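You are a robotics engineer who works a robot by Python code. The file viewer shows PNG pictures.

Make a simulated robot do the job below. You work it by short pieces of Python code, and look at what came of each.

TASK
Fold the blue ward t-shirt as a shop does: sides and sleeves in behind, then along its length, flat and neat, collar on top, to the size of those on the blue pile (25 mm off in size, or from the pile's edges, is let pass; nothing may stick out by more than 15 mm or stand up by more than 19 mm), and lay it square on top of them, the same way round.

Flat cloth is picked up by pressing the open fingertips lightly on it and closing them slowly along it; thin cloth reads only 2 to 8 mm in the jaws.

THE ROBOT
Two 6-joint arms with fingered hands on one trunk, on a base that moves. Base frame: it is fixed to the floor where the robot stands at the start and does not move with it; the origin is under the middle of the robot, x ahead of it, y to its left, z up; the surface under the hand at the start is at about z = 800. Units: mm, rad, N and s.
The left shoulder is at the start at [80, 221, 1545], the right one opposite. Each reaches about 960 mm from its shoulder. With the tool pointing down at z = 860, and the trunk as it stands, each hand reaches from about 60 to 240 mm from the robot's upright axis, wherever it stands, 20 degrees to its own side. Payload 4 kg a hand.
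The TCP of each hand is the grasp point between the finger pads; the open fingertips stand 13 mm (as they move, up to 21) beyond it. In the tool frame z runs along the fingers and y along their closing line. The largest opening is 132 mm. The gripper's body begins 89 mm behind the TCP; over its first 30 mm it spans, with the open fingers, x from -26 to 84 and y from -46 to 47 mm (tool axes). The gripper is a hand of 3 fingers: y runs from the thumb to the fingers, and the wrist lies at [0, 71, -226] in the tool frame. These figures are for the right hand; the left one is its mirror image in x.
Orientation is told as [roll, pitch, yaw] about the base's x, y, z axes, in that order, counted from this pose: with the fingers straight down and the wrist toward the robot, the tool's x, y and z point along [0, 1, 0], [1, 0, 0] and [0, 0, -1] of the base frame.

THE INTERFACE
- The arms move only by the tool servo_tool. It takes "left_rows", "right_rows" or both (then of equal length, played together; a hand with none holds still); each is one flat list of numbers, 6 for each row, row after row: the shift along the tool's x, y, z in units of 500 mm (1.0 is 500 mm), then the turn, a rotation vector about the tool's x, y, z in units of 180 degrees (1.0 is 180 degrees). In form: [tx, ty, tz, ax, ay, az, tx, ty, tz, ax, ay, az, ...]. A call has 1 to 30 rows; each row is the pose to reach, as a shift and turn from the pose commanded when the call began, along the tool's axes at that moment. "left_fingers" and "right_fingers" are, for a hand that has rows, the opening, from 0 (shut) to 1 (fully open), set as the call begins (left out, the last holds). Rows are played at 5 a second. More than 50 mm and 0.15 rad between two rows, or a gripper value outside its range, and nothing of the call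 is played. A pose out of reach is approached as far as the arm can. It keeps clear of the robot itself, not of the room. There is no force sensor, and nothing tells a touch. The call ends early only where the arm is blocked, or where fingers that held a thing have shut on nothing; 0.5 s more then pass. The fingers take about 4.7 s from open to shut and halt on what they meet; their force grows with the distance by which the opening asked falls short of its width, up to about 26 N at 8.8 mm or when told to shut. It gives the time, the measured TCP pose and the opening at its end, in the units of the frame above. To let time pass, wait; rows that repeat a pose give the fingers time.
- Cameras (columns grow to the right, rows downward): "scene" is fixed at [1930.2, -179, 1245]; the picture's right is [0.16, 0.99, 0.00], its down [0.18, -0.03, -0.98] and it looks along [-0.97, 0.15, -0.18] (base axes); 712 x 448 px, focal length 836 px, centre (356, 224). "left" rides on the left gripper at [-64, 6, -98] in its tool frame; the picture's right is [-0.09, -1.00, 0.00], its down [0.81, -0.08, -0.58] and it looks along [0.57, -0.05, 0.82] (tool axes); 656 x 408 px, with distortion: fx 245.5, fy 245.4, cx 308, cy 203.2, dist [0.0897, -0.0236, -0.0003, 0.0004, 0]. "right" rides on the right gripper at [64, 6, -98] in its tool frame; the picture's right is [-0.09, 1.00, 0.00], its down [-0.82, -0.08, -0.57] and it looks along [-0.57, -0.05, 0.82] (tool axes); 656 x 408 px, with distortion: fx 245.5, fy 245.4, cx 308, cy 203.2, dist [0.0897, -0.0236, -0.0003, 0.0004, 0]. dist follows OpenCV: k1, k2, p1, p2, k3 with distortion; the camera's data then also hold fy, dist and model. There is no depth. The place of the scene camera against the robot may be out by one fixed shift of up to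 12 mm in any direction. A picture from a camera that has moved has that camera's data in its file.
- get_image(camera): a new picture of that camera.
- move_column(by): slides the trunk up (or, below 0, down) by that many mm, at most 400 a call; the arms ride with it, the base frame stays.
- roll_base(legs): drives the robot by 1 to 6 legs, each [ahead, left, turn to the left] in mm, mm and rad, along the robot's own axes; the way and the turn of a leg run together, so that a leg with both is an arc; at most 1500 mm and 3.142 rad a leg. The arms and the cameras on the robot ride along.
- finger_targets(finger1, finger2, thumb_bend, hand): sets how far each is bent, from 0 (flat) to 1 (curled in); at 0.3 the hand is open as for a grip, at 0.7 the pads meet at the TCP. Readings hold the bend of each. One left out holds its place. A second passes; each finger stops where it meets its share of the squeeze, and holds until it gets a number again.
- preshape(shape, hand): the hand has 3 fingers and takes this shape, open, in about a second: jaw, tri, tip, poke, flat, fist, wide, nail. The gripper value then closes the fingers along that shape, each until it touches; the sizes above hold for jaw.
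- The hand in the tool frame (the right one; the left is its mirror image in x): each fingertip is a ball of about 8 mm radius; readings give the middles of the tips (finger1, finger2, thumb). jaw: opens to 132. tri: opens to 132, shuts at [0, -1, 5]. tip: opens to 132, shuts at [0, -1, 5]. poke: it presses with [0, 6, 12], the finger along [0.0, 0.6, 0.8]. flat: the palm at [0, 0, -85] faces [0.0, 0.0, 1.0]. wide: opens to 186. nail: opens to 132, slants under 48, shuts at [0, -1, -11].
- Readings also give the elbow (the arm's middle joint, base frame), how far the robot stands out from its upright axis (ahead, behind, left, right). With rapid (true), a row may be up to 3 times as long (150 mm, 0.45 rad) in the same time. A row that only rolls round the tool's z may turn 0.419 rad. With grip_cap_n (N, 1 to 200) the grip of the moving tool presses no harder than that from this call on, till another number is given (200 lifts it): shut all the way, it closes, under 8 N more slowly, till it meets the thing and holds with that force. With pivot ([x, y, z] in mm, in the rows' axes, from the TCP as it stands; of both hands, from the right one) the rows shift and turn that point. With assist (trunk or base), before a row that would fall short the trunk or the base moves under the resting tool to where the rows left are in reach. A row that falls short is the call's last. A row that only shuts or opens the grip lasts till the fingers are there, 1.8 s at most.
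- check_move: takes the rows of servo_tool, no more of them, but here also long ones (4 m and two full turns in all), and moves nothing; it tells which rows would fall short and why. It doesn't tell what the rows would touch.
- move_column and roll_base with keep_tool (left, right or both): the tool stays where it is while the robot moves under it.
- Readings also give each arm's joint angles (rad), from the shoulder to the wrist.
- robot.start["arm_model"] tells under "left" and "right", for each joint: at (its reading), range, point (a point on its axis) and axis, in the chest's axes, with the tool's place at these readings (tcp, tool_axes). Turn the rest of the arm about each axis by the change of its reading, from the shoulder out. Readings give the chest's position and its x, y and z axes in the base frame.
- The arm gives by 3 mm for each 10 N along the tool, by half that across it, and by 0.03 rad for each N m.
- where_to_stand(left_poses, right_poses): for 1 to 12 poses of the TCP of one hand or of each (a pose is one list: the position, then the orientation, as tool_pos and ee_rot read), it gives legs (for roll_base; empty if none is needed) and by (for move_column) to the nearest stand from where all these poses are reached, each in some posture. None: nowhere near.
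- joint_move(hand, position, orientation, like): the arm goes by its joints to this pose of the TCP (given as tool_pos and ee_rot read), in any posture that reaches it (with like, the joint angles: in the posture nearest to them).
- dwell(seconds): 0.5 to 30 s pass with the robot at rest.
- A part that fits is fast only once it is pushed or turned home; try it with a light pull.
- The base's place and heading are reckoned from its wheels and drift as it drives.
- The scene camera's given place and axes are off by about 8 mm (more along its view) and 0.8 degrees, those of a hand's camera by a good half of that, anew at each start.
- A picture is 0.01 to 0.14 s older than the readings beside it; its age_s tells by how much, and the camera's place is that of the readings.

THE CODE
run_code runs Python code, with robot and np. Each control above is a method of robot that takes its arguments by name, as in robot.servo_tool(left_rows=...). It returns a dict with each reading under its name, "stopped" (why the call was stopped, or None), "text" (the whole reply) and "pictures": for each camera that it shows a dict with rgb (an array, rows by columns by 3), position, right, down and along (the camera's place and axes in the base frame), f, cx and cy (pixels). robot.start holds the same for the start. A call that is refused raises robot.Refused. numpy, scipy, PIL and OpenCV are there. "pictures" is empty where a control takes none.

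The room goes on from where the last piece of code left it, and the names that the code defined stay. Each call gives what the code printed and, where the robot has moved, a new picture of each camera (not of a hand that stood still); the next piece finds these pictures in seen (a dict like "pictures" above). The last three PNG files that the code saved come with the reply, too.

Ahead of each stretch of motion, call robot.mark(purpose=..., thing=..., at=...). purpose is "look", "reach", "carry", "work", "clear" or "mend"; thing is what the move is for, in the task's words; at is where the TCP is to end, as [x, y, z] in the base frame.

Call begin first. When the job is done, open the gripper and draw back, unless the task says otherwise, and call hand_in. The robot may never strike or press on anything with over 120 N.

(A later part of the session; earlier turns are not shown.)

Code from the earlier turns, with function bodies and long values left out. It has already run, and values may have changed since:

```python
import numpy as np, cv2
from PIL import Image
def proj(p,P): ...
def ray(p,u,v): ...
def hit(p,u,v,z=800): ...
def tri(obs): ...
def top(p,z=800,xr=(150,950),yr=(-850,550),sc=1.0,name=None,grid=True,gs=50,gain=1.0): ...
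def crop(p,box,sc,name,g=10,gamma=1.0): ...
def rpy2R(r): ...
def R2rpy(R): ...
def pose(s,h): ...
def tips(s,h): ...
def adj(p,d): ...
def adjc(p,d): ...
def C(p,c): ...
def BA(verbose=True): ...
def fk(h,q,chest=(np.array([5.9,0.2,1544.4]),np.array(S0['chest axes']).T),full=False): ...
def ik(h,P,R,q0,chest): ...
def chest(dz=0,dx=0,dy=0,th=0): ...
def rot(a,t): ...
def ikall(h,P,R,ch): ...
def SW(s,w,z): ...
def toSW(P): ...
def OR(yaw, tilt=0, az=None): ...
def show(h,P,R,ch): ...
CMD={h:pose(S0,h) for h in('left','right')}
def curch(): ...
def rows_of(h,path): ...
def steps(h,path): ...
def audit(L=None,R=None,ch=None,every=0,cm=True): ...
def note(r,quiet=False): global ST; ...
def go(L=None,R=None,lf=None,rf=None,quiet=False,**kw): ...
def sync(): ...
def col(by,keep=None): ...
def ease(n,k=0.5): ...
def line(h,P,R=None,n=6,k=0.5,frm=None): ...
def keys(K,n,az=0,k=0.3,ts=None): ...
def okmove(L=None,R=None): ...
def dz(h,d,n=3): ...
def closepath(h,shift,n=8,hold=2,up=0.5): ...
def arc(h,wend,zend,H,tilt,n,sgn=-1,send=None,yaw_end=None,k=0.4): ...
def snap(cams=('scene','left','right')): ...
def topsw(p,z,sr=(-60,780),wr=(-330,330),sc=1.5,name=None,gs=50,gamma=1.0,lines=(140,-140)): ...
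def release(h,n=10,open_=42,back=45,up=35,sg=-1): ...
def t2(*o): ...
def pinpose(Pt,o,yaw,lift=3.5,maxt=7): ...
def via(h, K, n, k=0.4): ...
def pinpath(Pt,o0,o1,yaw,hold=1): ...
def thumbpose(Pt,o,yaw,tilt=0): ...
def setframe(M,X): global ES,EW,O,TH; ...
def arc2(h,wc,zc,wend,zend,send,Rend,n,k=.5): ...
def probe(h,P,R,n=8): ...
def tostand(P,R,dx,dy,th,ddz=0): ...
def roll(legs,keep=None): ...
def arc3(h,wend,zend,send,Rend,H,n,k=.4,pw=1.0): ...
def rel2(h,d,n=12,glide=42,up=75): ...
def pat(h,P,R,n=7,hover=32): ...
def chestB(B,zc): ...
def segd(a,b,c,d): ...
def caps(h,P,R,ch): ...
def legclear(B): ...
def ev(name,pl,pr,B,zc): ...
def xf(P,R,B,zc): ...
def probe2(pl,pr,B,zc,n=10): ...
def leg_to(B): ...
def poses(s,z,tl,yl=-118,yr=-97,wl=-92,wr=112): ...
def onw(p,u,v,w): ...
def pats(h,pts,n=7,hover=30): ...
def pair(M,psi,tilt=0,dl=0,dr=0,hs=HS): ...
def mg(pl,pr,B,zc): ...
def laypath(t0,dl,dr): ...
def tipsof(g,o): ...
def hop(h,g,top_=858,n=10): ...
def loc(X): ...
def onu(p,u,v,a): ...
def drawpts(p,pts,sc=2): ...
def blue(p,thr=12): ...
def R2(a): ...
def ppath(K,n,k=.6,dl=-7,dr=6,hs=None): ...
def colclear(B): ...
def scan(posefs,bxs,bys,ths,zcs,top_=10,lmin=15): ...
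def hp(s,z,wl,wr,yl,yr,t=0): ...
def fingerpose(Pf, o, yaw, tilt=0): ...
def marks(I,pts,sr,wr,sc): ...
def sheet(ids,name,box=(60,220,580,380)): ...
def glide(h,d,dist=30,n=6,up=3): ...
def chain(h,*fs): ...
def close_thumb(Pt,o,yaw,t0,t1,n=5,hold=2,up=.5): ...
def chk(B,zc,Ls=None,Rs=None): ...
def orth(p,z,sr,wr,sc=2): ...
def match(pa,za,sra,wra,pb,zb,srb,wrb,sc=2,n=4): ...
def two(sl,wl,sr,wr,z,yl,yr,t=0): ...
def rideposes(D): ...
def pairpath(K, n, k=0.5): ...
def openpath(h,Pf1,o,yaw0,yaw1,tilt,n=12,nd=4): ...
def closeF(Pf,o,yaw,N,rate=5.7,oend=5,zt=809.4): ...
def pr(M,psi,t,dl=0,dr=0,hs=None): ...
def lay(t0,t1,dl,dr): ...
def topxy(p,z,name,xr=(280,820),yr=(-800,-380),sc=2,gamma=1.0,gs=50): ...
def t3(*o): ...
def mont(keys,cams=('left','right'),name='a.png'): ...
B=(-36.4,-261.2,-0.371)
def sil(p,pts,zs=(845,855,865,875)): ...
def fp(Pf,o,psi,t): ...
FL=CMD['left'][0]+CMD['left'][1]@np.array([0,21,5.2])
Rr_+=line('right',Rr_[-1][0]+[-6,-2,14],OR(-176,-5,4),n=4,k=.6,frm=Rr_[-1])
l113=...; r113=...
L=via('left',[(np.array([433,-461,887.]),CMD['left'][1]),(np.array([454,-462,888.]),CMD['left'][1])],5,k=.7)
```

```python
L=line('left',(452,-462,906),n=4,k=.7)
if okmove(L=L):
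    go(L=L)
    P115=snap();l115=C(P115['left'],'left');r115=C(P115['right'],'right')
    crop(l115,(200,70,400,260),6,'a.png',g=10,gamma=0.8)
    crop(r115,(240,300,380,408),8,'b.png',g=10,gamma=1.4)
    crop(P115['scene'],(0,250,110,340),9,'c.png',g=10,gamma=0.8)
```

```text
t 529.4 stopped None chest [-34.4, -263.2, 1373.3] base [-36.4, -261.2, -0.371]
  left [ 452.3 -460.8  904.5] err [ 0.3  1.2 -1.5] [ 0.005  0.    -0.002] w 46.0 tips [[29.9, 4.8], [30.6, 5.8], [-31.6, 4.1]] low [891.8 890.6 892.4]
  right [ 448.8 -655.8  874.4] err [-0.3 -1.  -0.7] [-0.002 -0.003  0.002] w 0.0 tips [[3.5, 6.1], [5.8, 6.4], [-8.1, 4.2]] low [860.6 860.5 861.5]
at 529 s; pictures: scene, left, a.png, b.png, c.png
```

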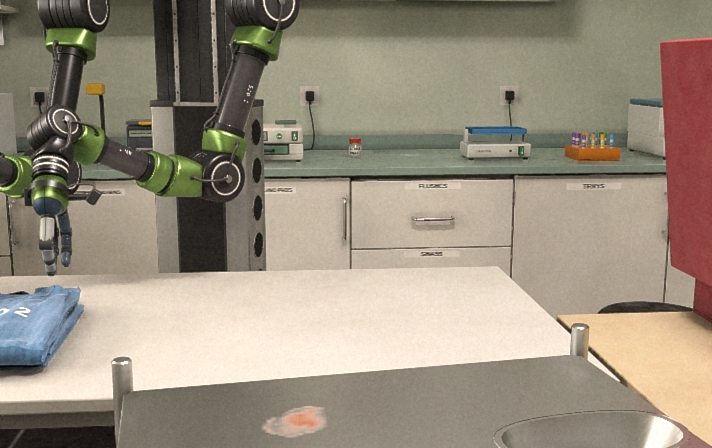

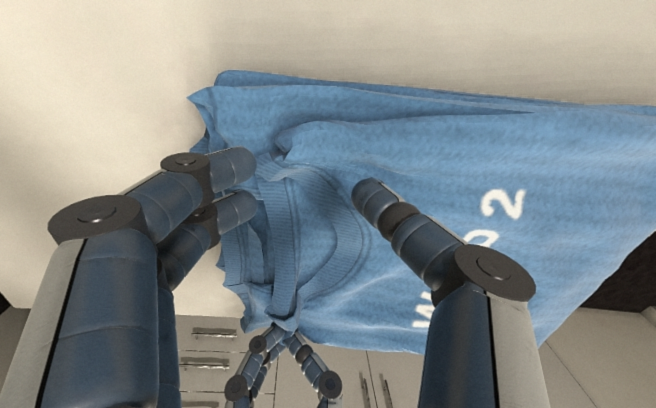

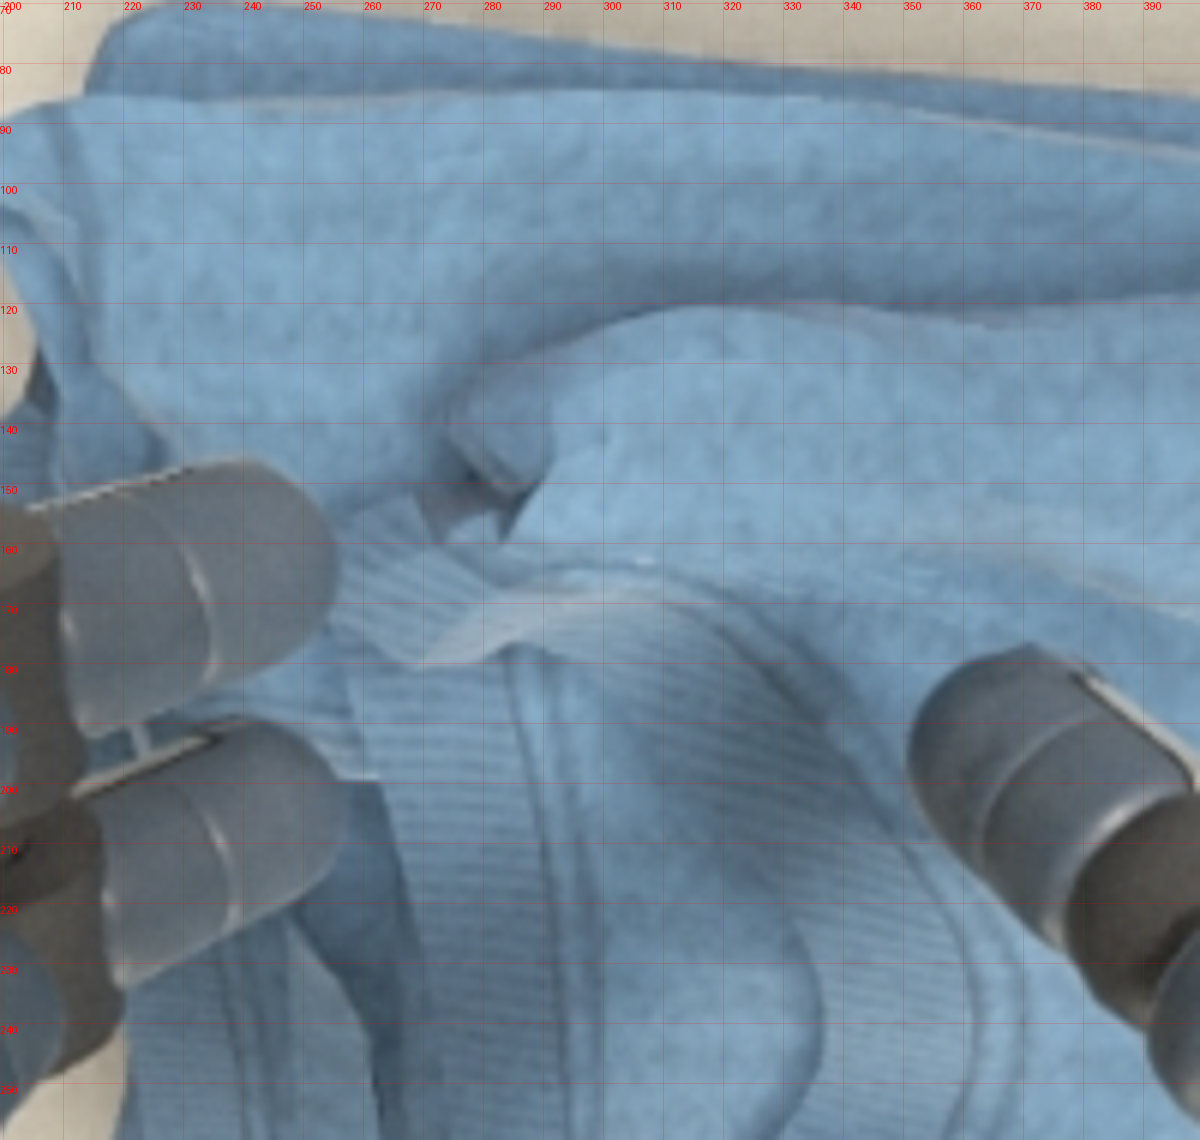

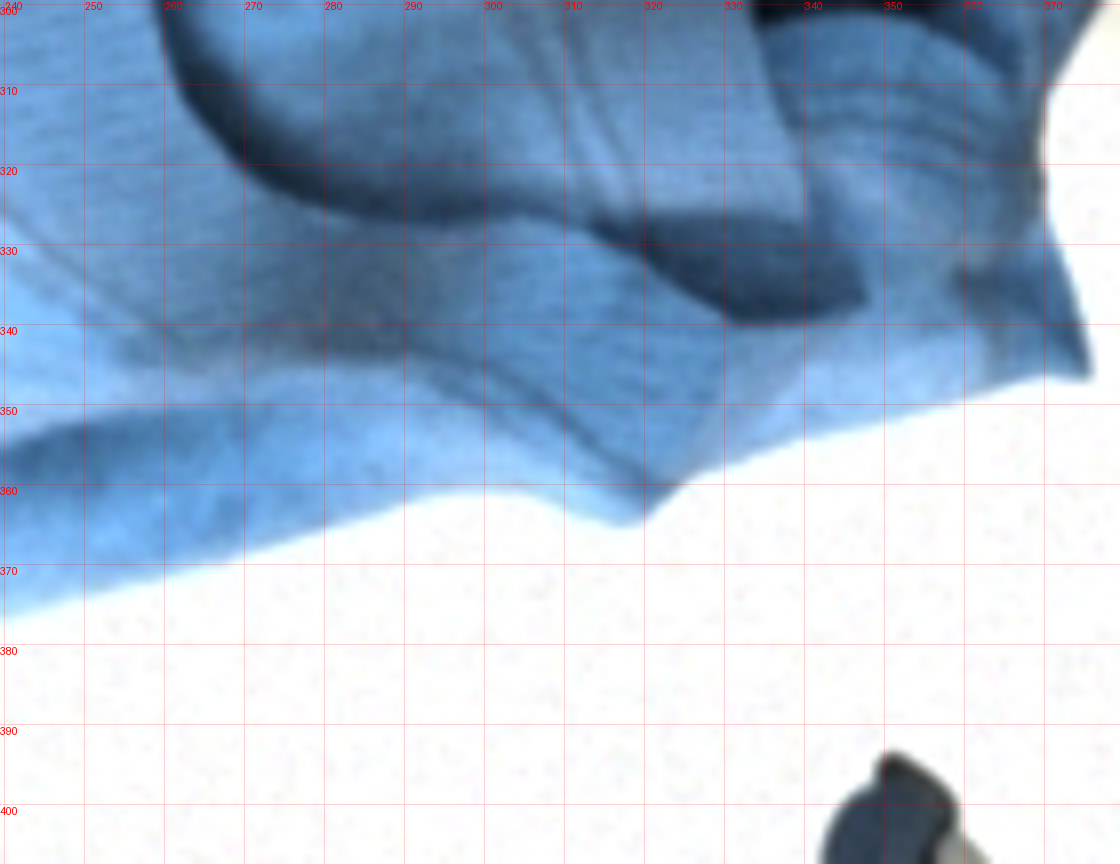

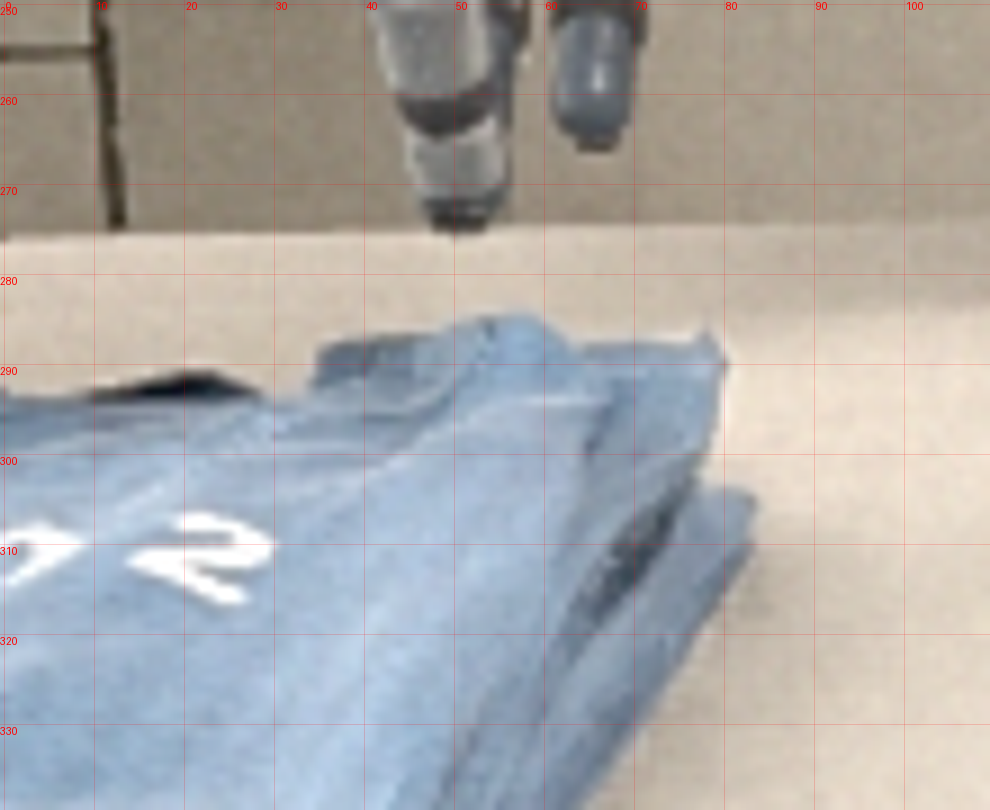

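```python
print(t3((l115,283,159),(r115,319,364)),t3((l115,268,180),(r115,333,339)),hit(r115,348,337,848),hit(l115,274,141,852))
gL=thumbpose((463,-465,849),34,-179,4)
L=via('left',[(gL[0]+[1,0,22],gL[1]),gL],6,k=.8)
if okmove(L=L):
    go(L=L,lf=34)
    P116=snap();l116=C(P116['left'],'left');r116=C(P116['right'],'right')
    crop(l116,(200,70,400,260),6,'a.png',g=0,gamma=0.8)
    crop(r116,(260,290,390,390),9,'b.png',g=0,gamma=1.4)
```

```text
([440.2, -461.3, 865.9], [[0.5, 0.1], [0.3, -0.0]]) ([428.1, -482.8, 855.9], [[-2.7, 0.1], [-2.0, -0.1]]) [ 409.626 -467.577  848.   ] [ 432.899 -456.277  852.   ]
t 531.2 stopped None chest [-34.5, -263.2, 1373.3] base [-36.4, -261.2, -0.371]
  left [ 437.7 -464.1  853.9] err [ 0.3  1.3 -1.1] [-0.     0.    -0.004] w 33.5 tips [[24.9, 4.4], [25.0, 5.5], [-25.7, 4.2]] low [843.3 842.2 839.9]
  right [ 448.8 -655.8  874.4] err [-0.3 -1.  -0.7] [-0.002 -0.003  0.002] w 0.0 tips [[3.5, 6.1], [5.8, 6.4], [-8.1, 4.2]] low [860.6 860.5 861.5]
at 531 s; pictures: scene, left, a.png, b.png
```

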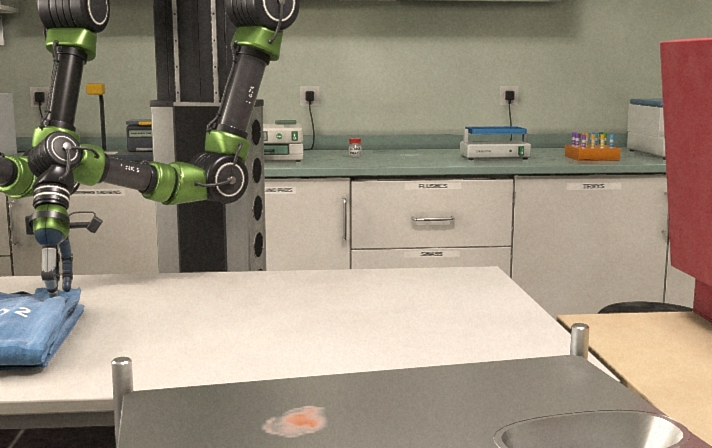

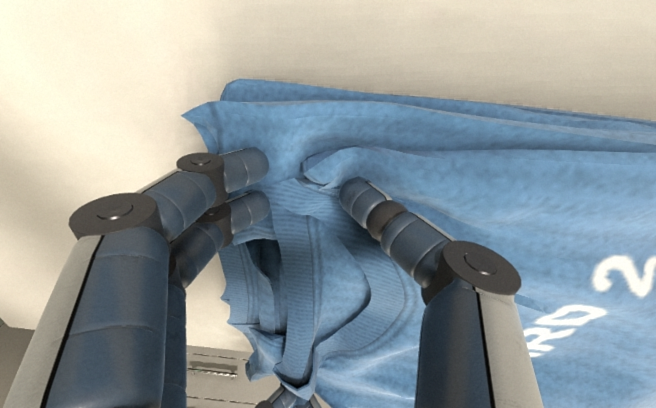

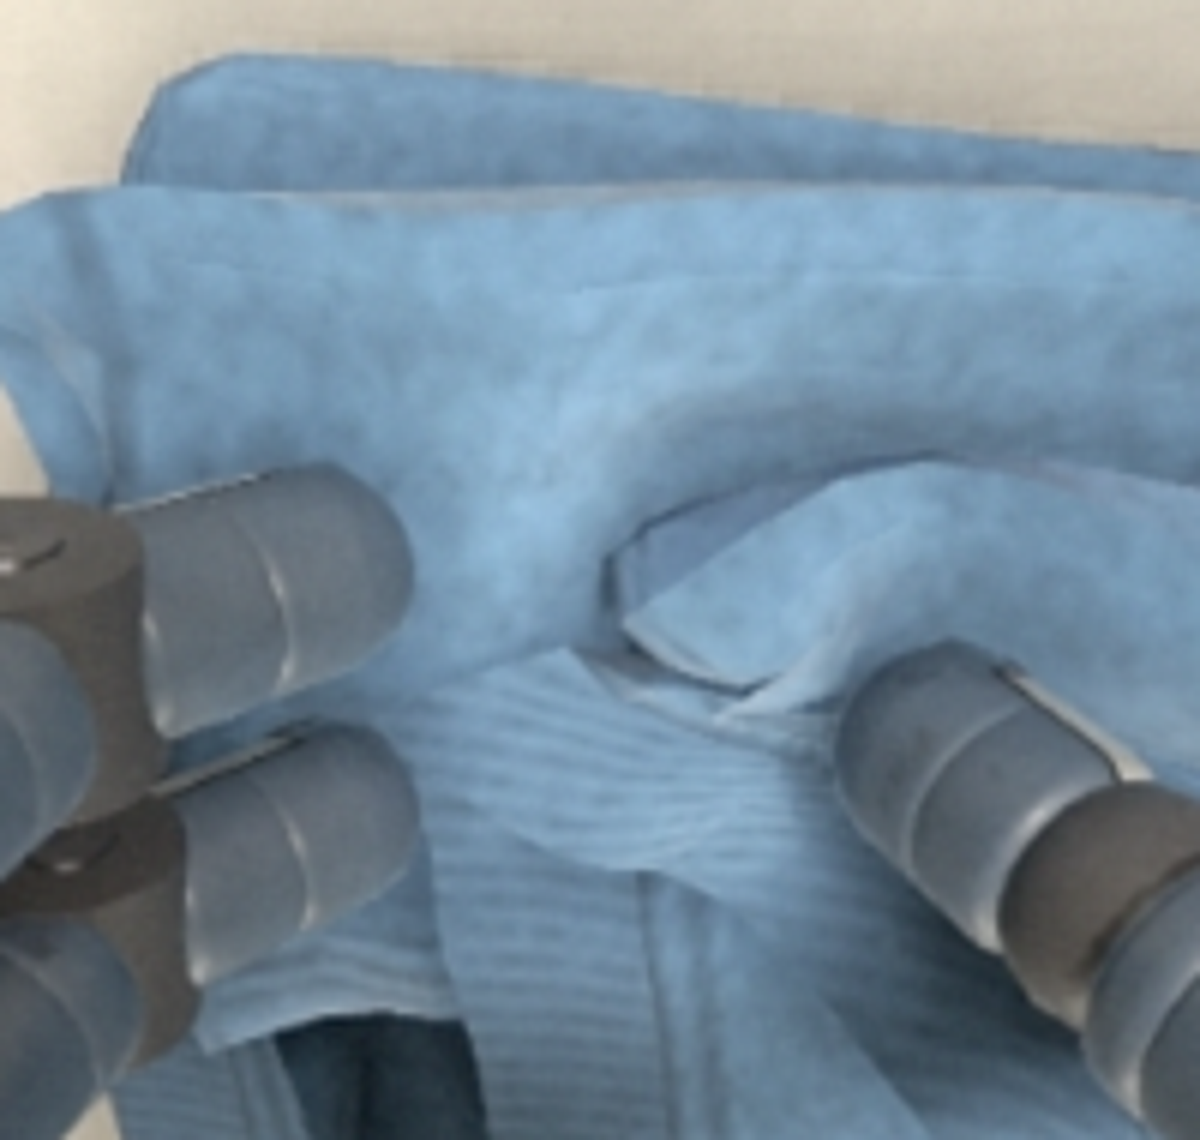

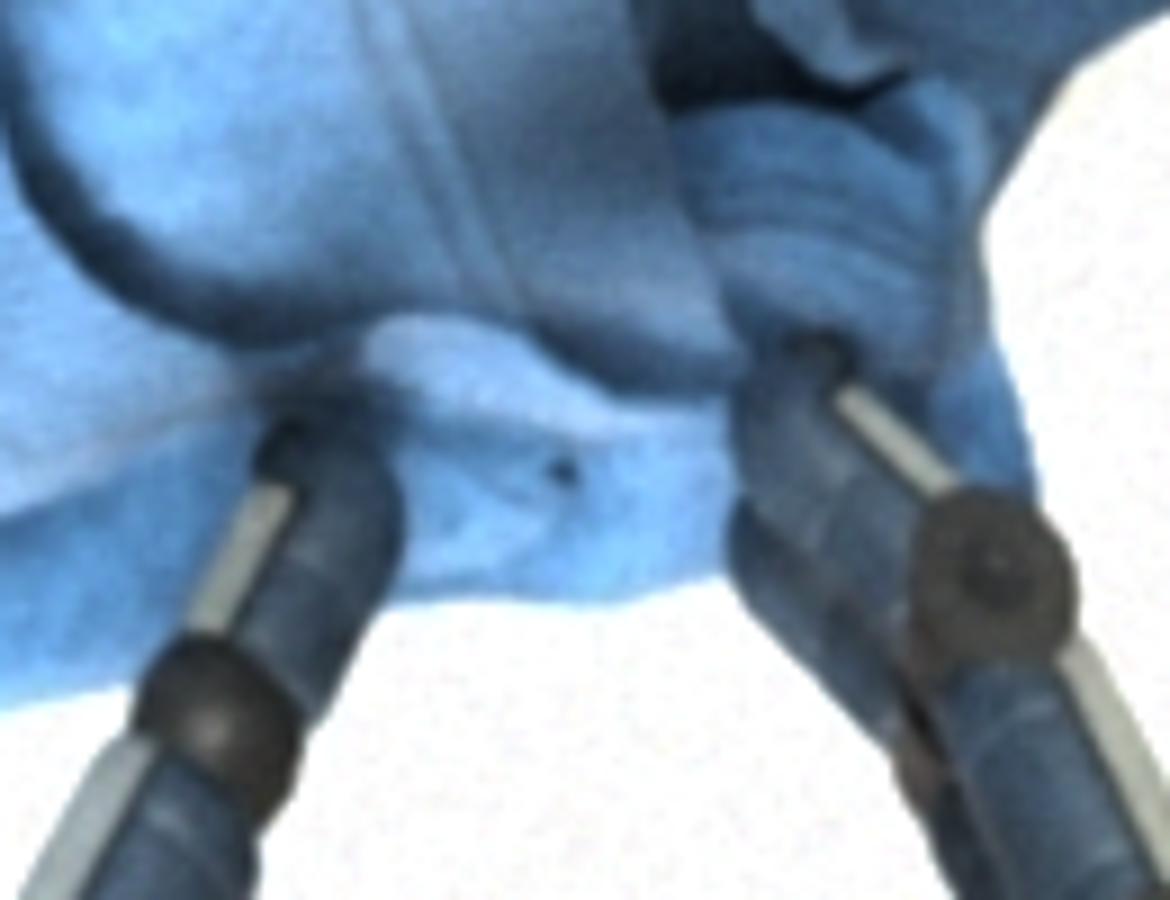

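```python
for n,uv in [('edge',(271,205)),('edge',(275,225)),('edge',(281,250)),('edge',(282,300)),('stitch',(308,220)),('stitch',(311,260)),('fb in',(305,215)),('fb in',(338,240)),('fb out',(345,195)),('bandcorner',(295,178)),('sh',(304,174))]:
    print(n,uv,hit(l116,*uv,851).round())
print(t3((l116,306,215),(r116,331,335)))
```

```text
edge (271, 205) [ 422. -474.  851.]
edge (275, 225) [ 425. -487.  851.]
edge (281, 250) [ 429. -506.  851.]
edge (282, 300) [ 432. -553.  851.]
stitch (308, 220) [ 442. -481.  851.]
stitch (311, 260) [ 447. -511.  851.]
fb in (305, 215) [ 440. -478.  851.]
fb in (338, 240) [ 460. -492.  851.]
fb out (345, 195) [ 458. -463.  851.]
bandcorner (295, 178) [ 433. -457.  851.]
sh (304, 174) [ 437. -454.  851.]
([433.8, -479.2, 850.6], [[-12.7, -0.3], [-7.0, 0.5]])
at 531 s; pictures: none, as the robot has not moved
```

```python
Rg=OR(-179,0);p,Q=CMD['left']
G=np.array([459,-481,845.5])
L=via('left',[(p+[1,-1,14],Q),((p+G)/2+[0,0,23],Rg),(G+[-1,1,19],Rg),(G,Rg)],8,k=.9)
if okmove(L=L):
    go(L=L,quiet=True)
    L=closepath('left',0,n=7,hold=1,up=1.0)
    L+=line('left',L[-1][0]+[-4,2,24],n=4,k=.6,frm=L[-1])
    P117a=snap(('left',))
    if okmove(L=L): go(L=L,lf=0)
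    P117=snap();l117=C(P117['left'],'left');r117=C(P117['right'],'right')
    crop(P117a['left'],(200,70,400,260),4,'c.png',g=0,gamma=0.8)
    crop(l117,(200,70,400,260),6,'a.png',g=0,gamma=0.8)
    crop(r117,(240,290,390,390),8,'b.png',g=0,gamma=1.4)
```

```text
t 538.2 stopped None chest [-34.3, -263.3, 1373.3] base [-36.4, -261.2, -0.371]
  left [ 455.1 -478.3  869.3] err [ 0.1  0.7 -1.2] [ 0.    -0.002 -0.004] w 0.0 tips [[-0.3, 2.9], [4.1, 6.5], [-3.0, 1.9]] low [858.4 854.8 859.4]
  right [ 448.8 -655.8  874.4] err [-0.3 -1.  -0.7] [-0.002 -0.003  0.002] w 0.0 tips [[3.5, 6.1], [6.0, 5.0], [-8.1, 4.2]] low [860.6 861.9 861.5]
at 539 s; pictures: scene, left, c.png, a.png, b.png
```

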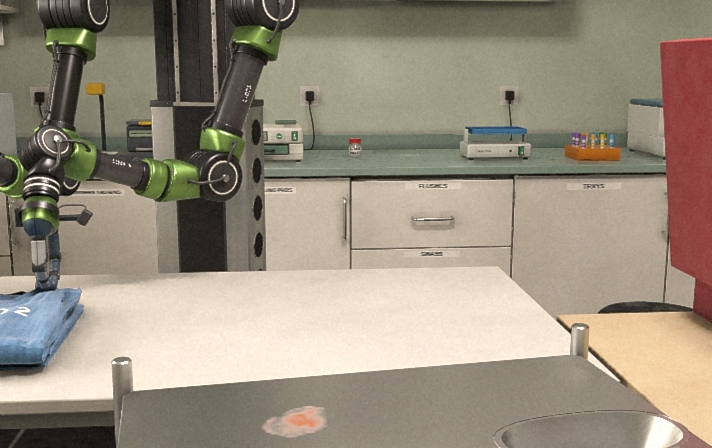

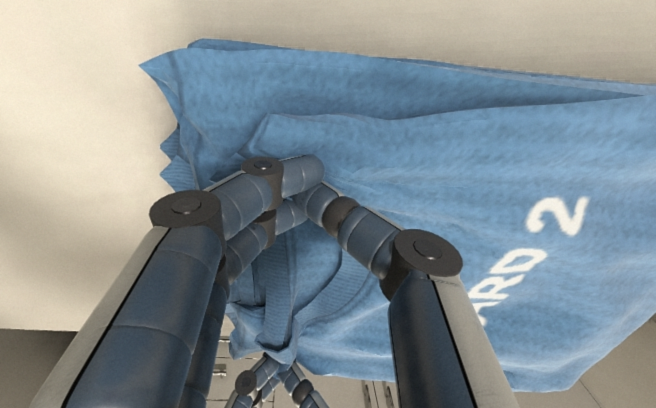

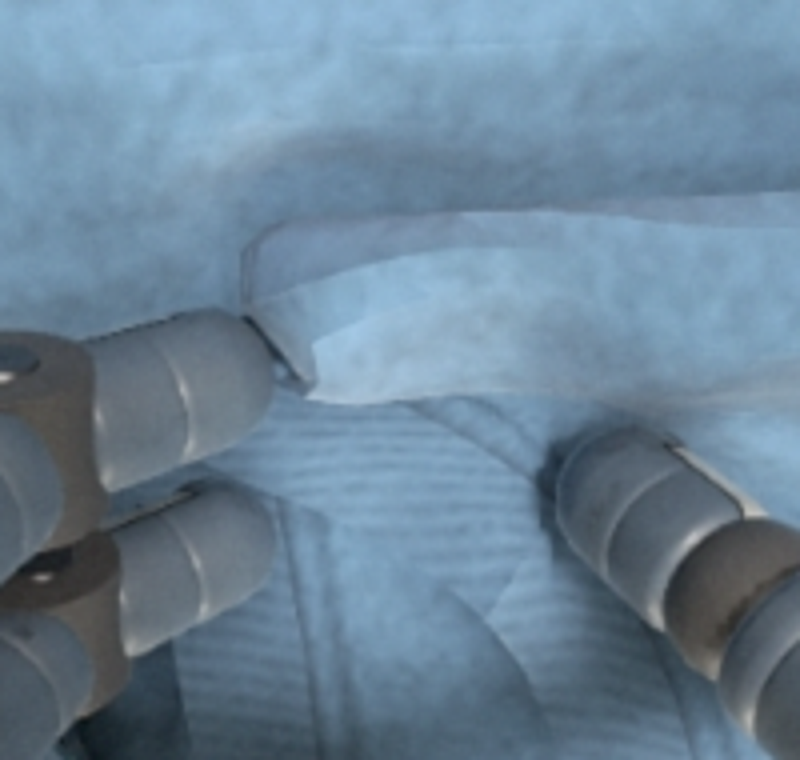

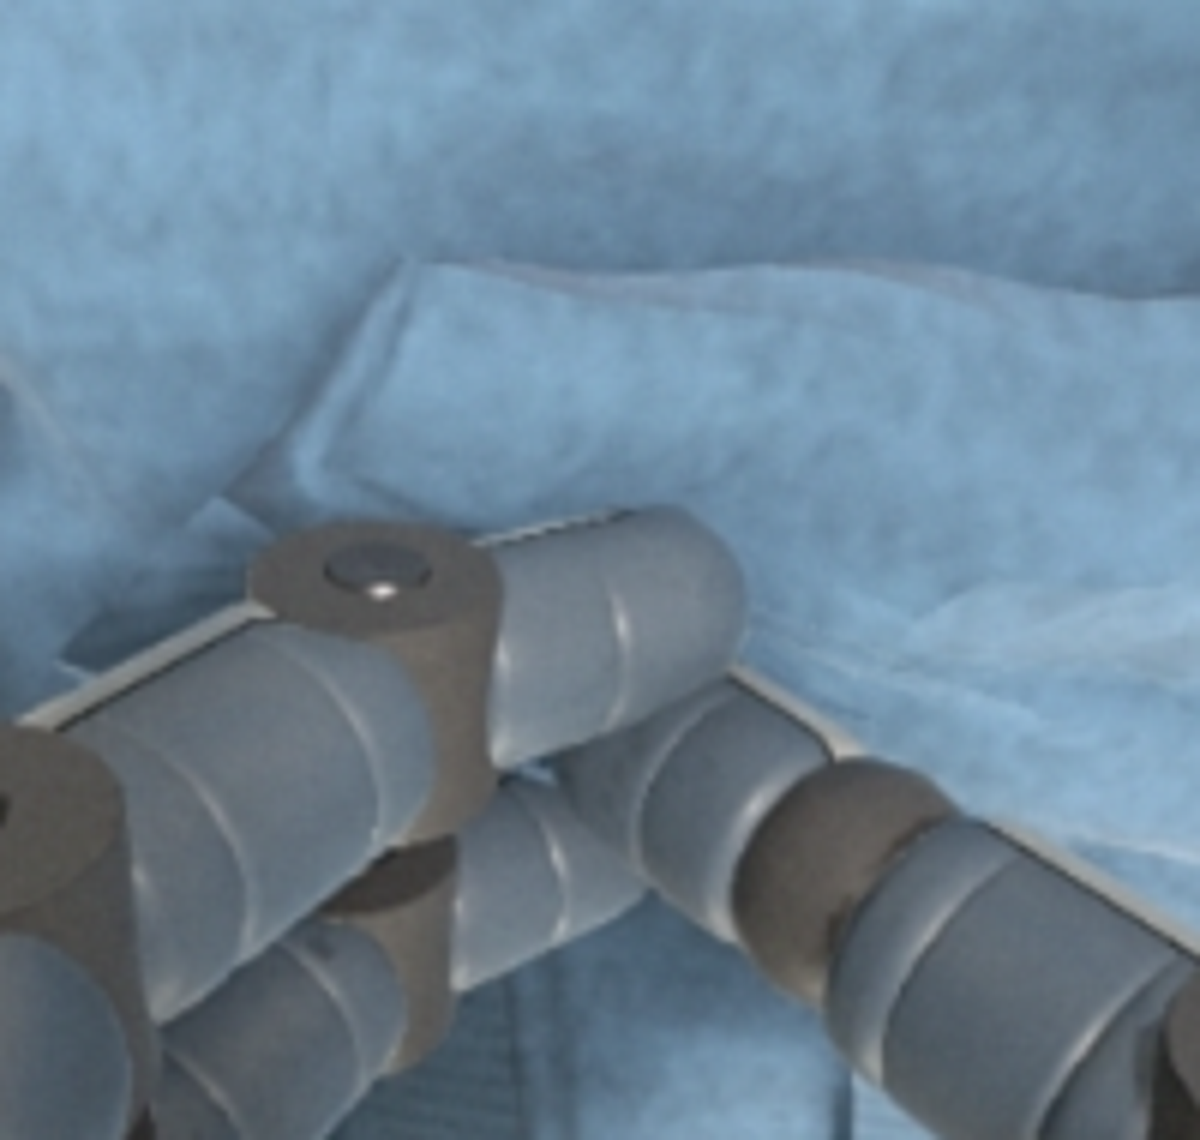

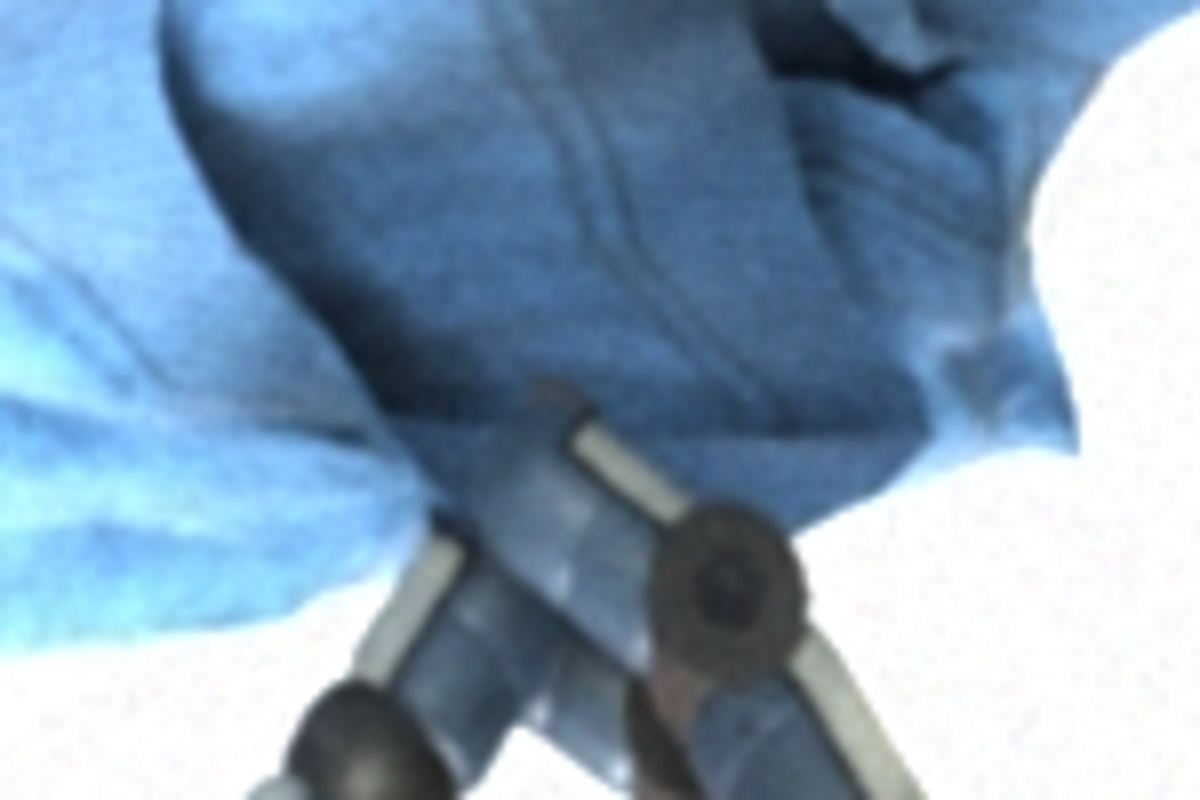

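```python
print('Ltip',t3((l117,210,180),(r117,356,344)))
print('Lsh',[hit(l117,268,114,z).round().tolist() for z in (848,856,864)])
crop(l117,(215,290,345,408),8,'a.png',g=10,gamma=0.8)
crop(r117,(200,100,400,300),5,'b.png',g=10,gamma=1.5)
crop(P117['scene'],(0,250,110,340),9,'c.png',g=10,gamma=0.8)
```

```text
Ltip ([407.7, -480.4, 860.3], [[-3.8, 0.4], [-1.9, -0.6]])
Lsh [[436.0, -449.0, 848.0], [437.0, -447.0, 856.0], [438.0, -444.0, 864.0]]
at 539 s; pictures: a.png, b.png, c.png
```

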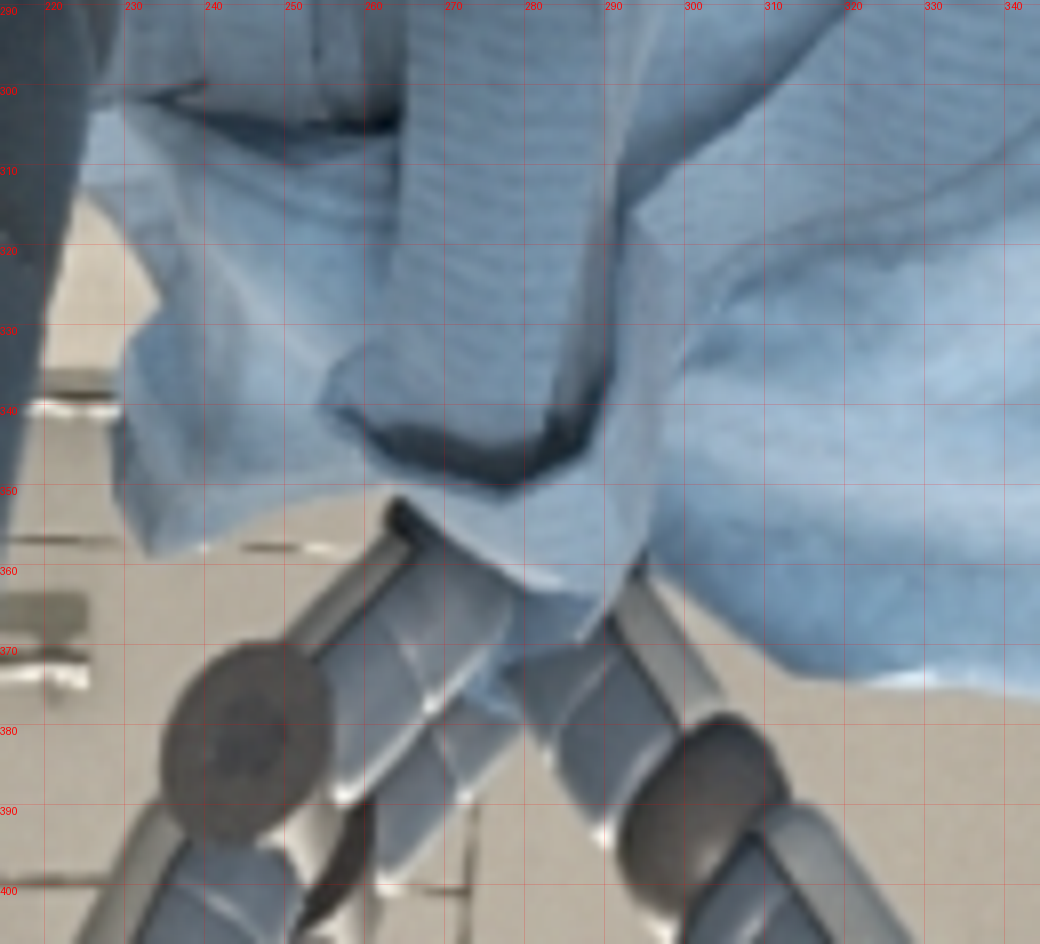

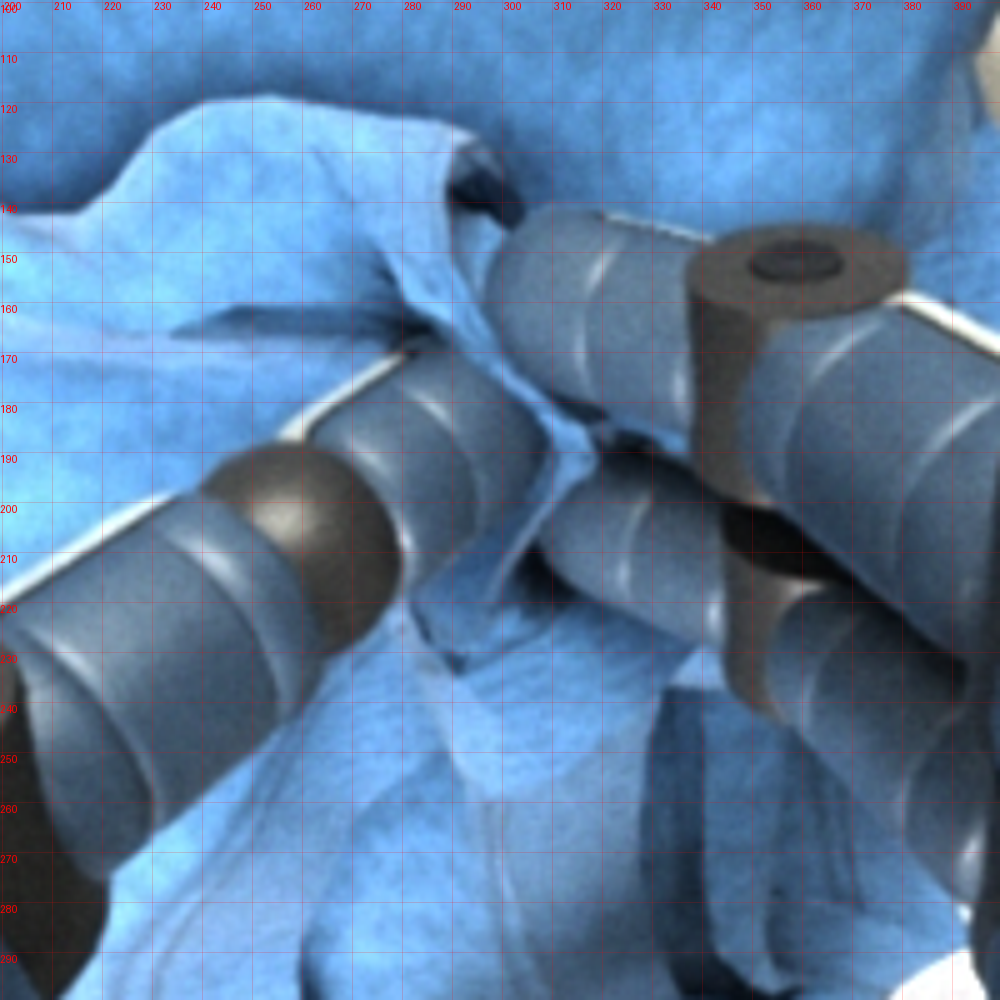

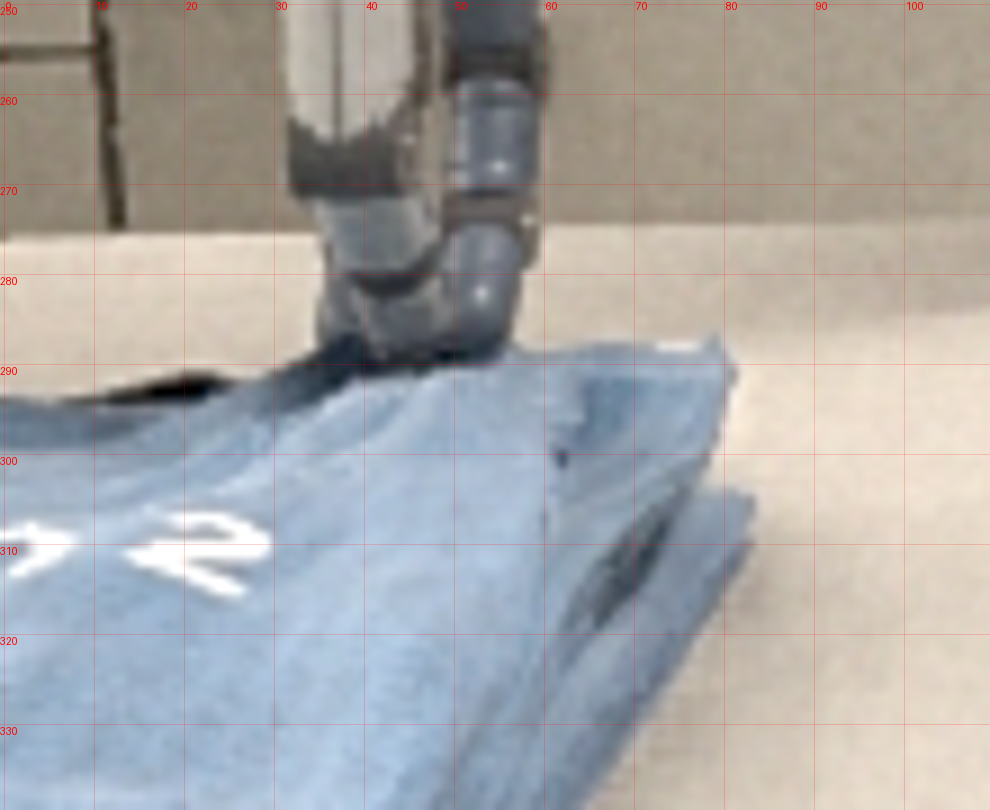

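```python
robot.mark(purpose='work',thing='shoulders of the folded t-shirt (draw them square with the pile)',at=[403,-490,862])
RL=OR(-178,0);RR=OR(-176,6,4)
L=via('left',[(np.array([447,-481,886.]),RL),(np.array([415,-488,895.]),RL)],8,k=.6)
Rr_=via('right',[(np.array([442,-661,890.]),OR(-176,0)),(np.array([418,-682,897.]),RR)],8,k=.6)
print(mg(L[-1],Rr_[-1],B,1373))
if okmove(L=L,R=Rr_):
    go(L=L,R=Rr_)
    P118=snap();l118=C(P118['left'],'left');r118=C(P118['right'],'right')
    Image.fromarray(np.vstack([P118['left']['rgb'],P118['right']['rgb']])).resize((1312,1632),Image.BICUBIC).save('a.png')
    crop(P118['scene'],(0,250,110,380),8,'c.png',g=10,gamma=0.8)
```

```text
(np.float64(0.3970644447487479), np.float64(0.37681789964916135), np.float64(63.57536453356306))
t 540.9 stopped None chest [-34.8, -263.4, 1373.3] base [-36.4, -261.2, -0.371]
  left [ 415.  -487.4  893.9] err [ 0.   0.6 -1.1] [ 0.002 -0.002 -0.003] w 0.0 tips [[-0.3, 2.9], [4.1, 6.5], [-3.0, 1.9]] low [883.  879.4 884. ]
  right [ 417.7 -682.9  896.1] err [-0.3 -0.9 -0.9] [-0.002 -0.001  0.002] w 0.0 tips [[3.5, 6.1], [6.0, 5.0], [-8.1, 4.2]] low [881.7 882.5 884.8]
at 543 s; pictures: scene, right, left, a.png, c.png
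```

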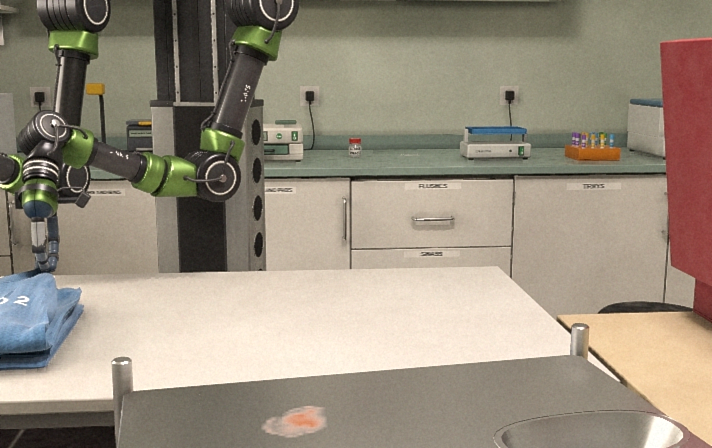

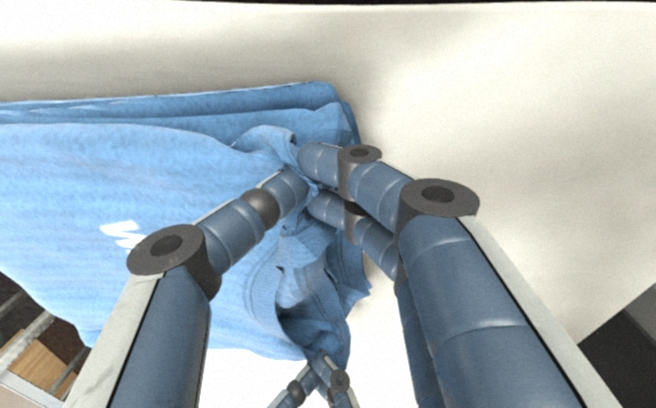

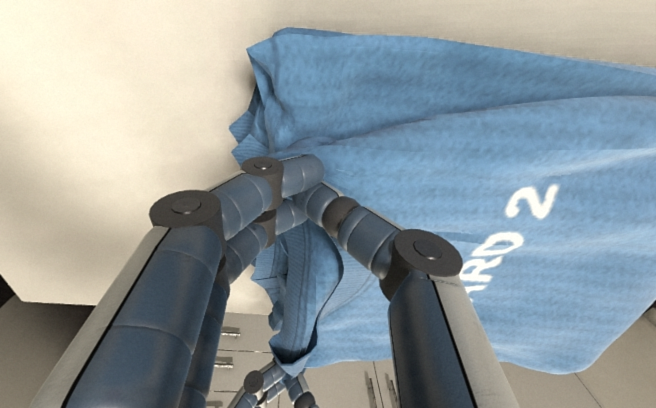

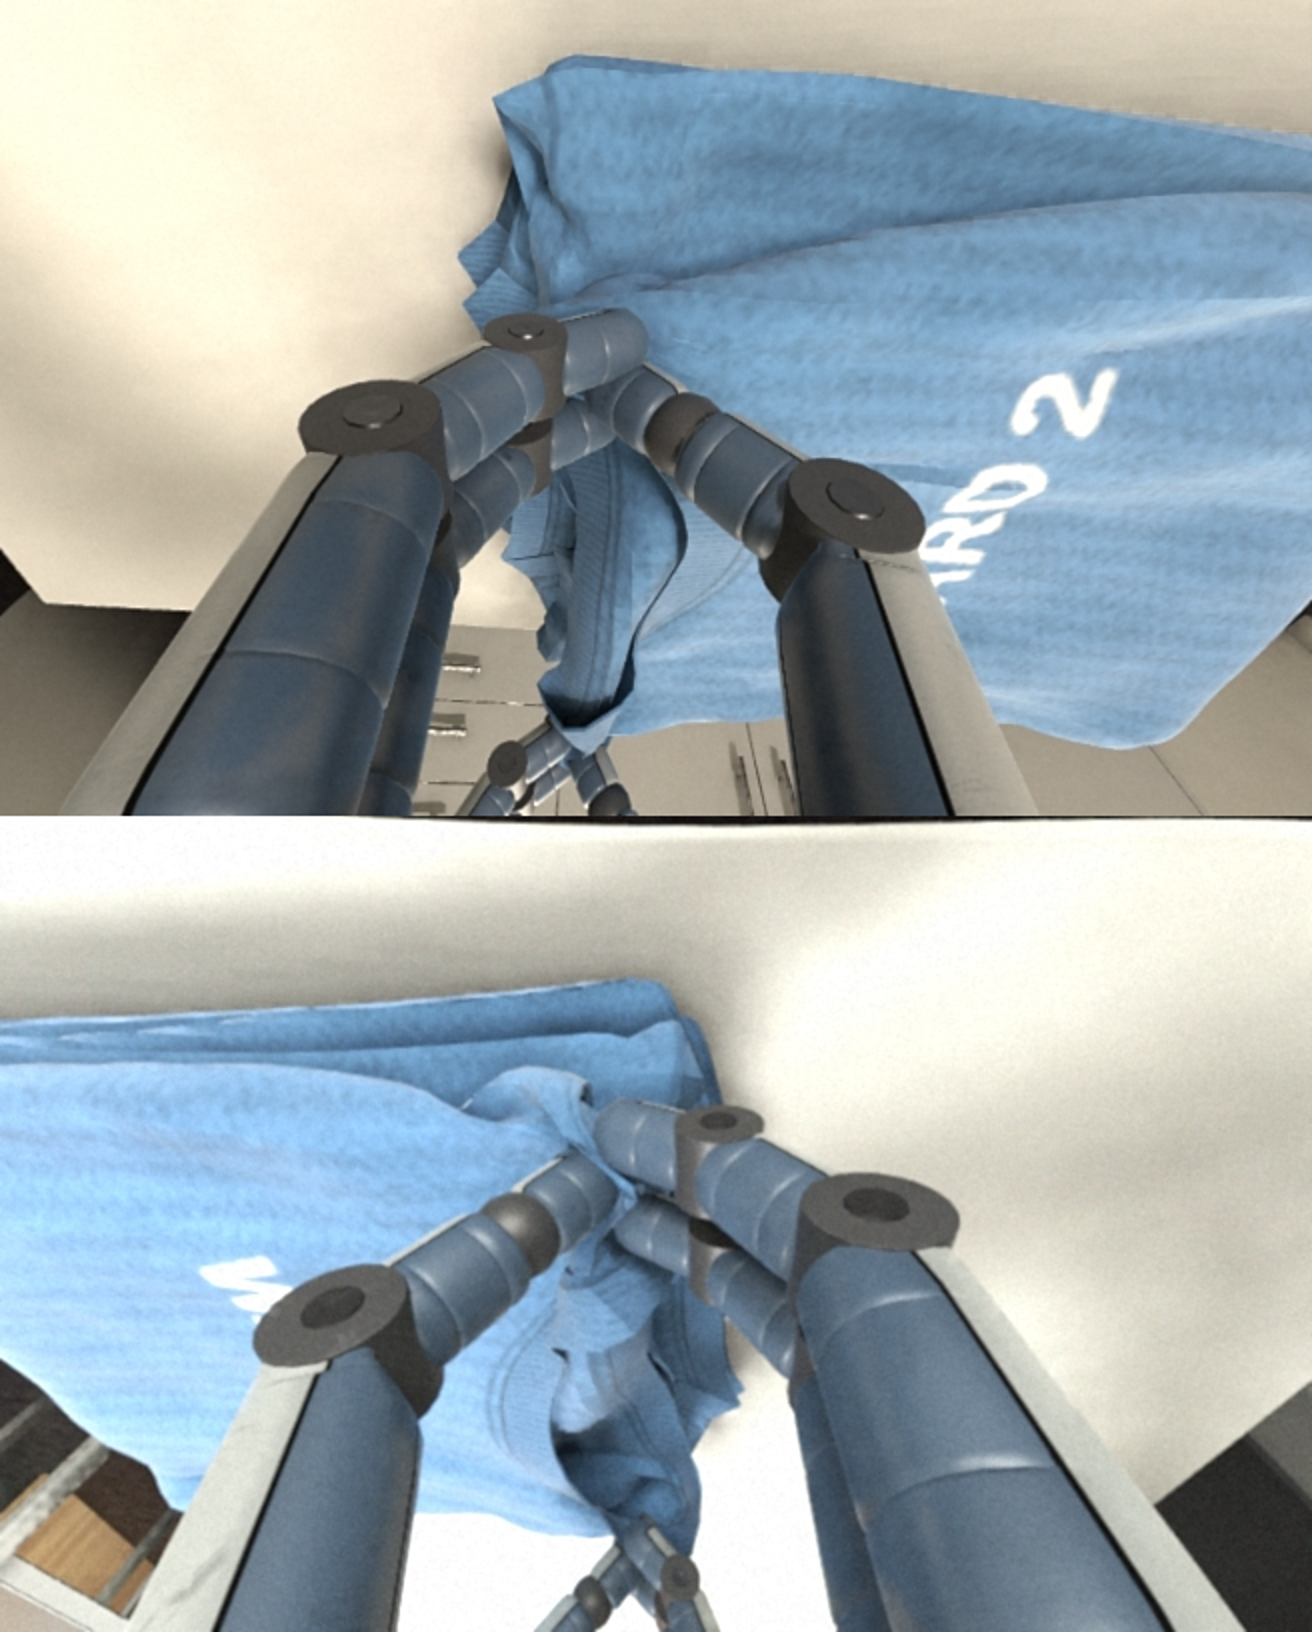

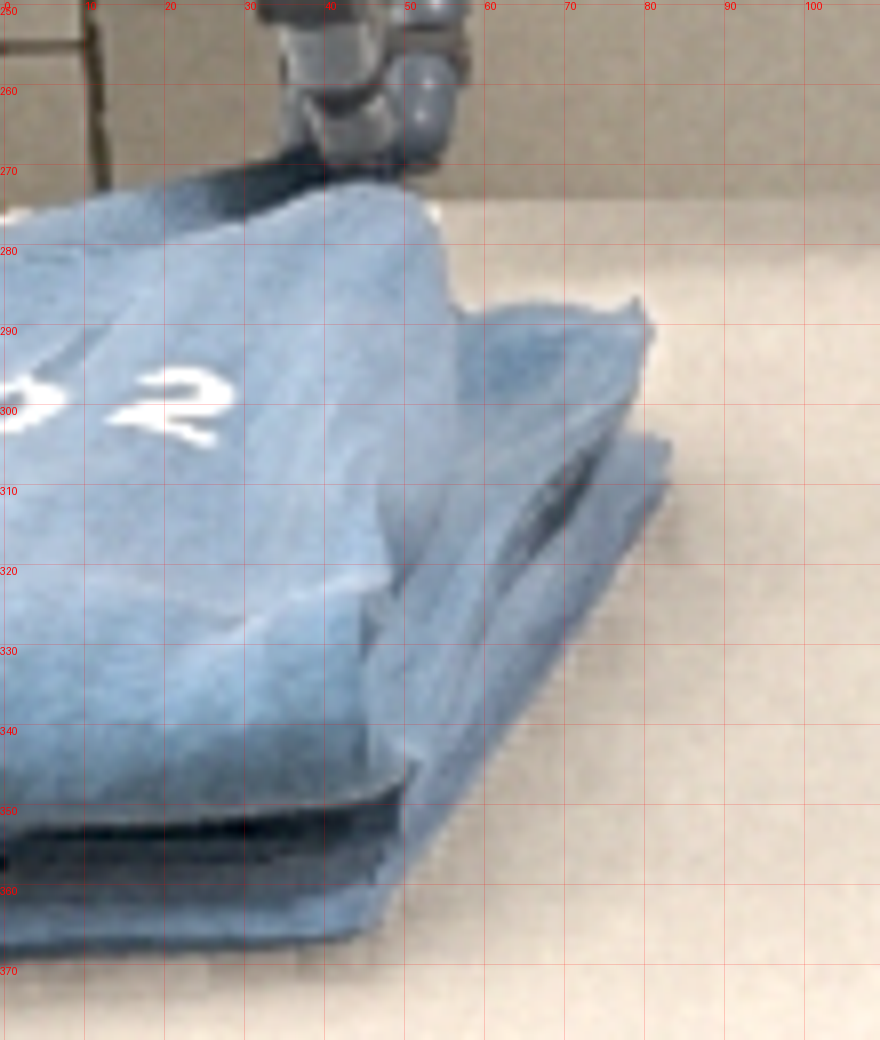

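```python
a=topxy(l118,858,None,xr=(330,760),yr=(-740,-390),sc=2);b=topxy(r118,858,None,xr=(330,760),yr=(-740,-390),sc=2)
I=Image.new('RGB',(a.width*2,a.height));I.paste(a,(0,0));I.paste(b,(a.width,0));I.save('a.png')
crop(l118,(220,100,400,280),6,'b.png',g=10,gamma=0.7)
crop(r118,(250,240,380,390),8,'c.png',g=10,gamma=1.1)
```

```text
at 543 s; pictures: a.png, b.png, c.png
```

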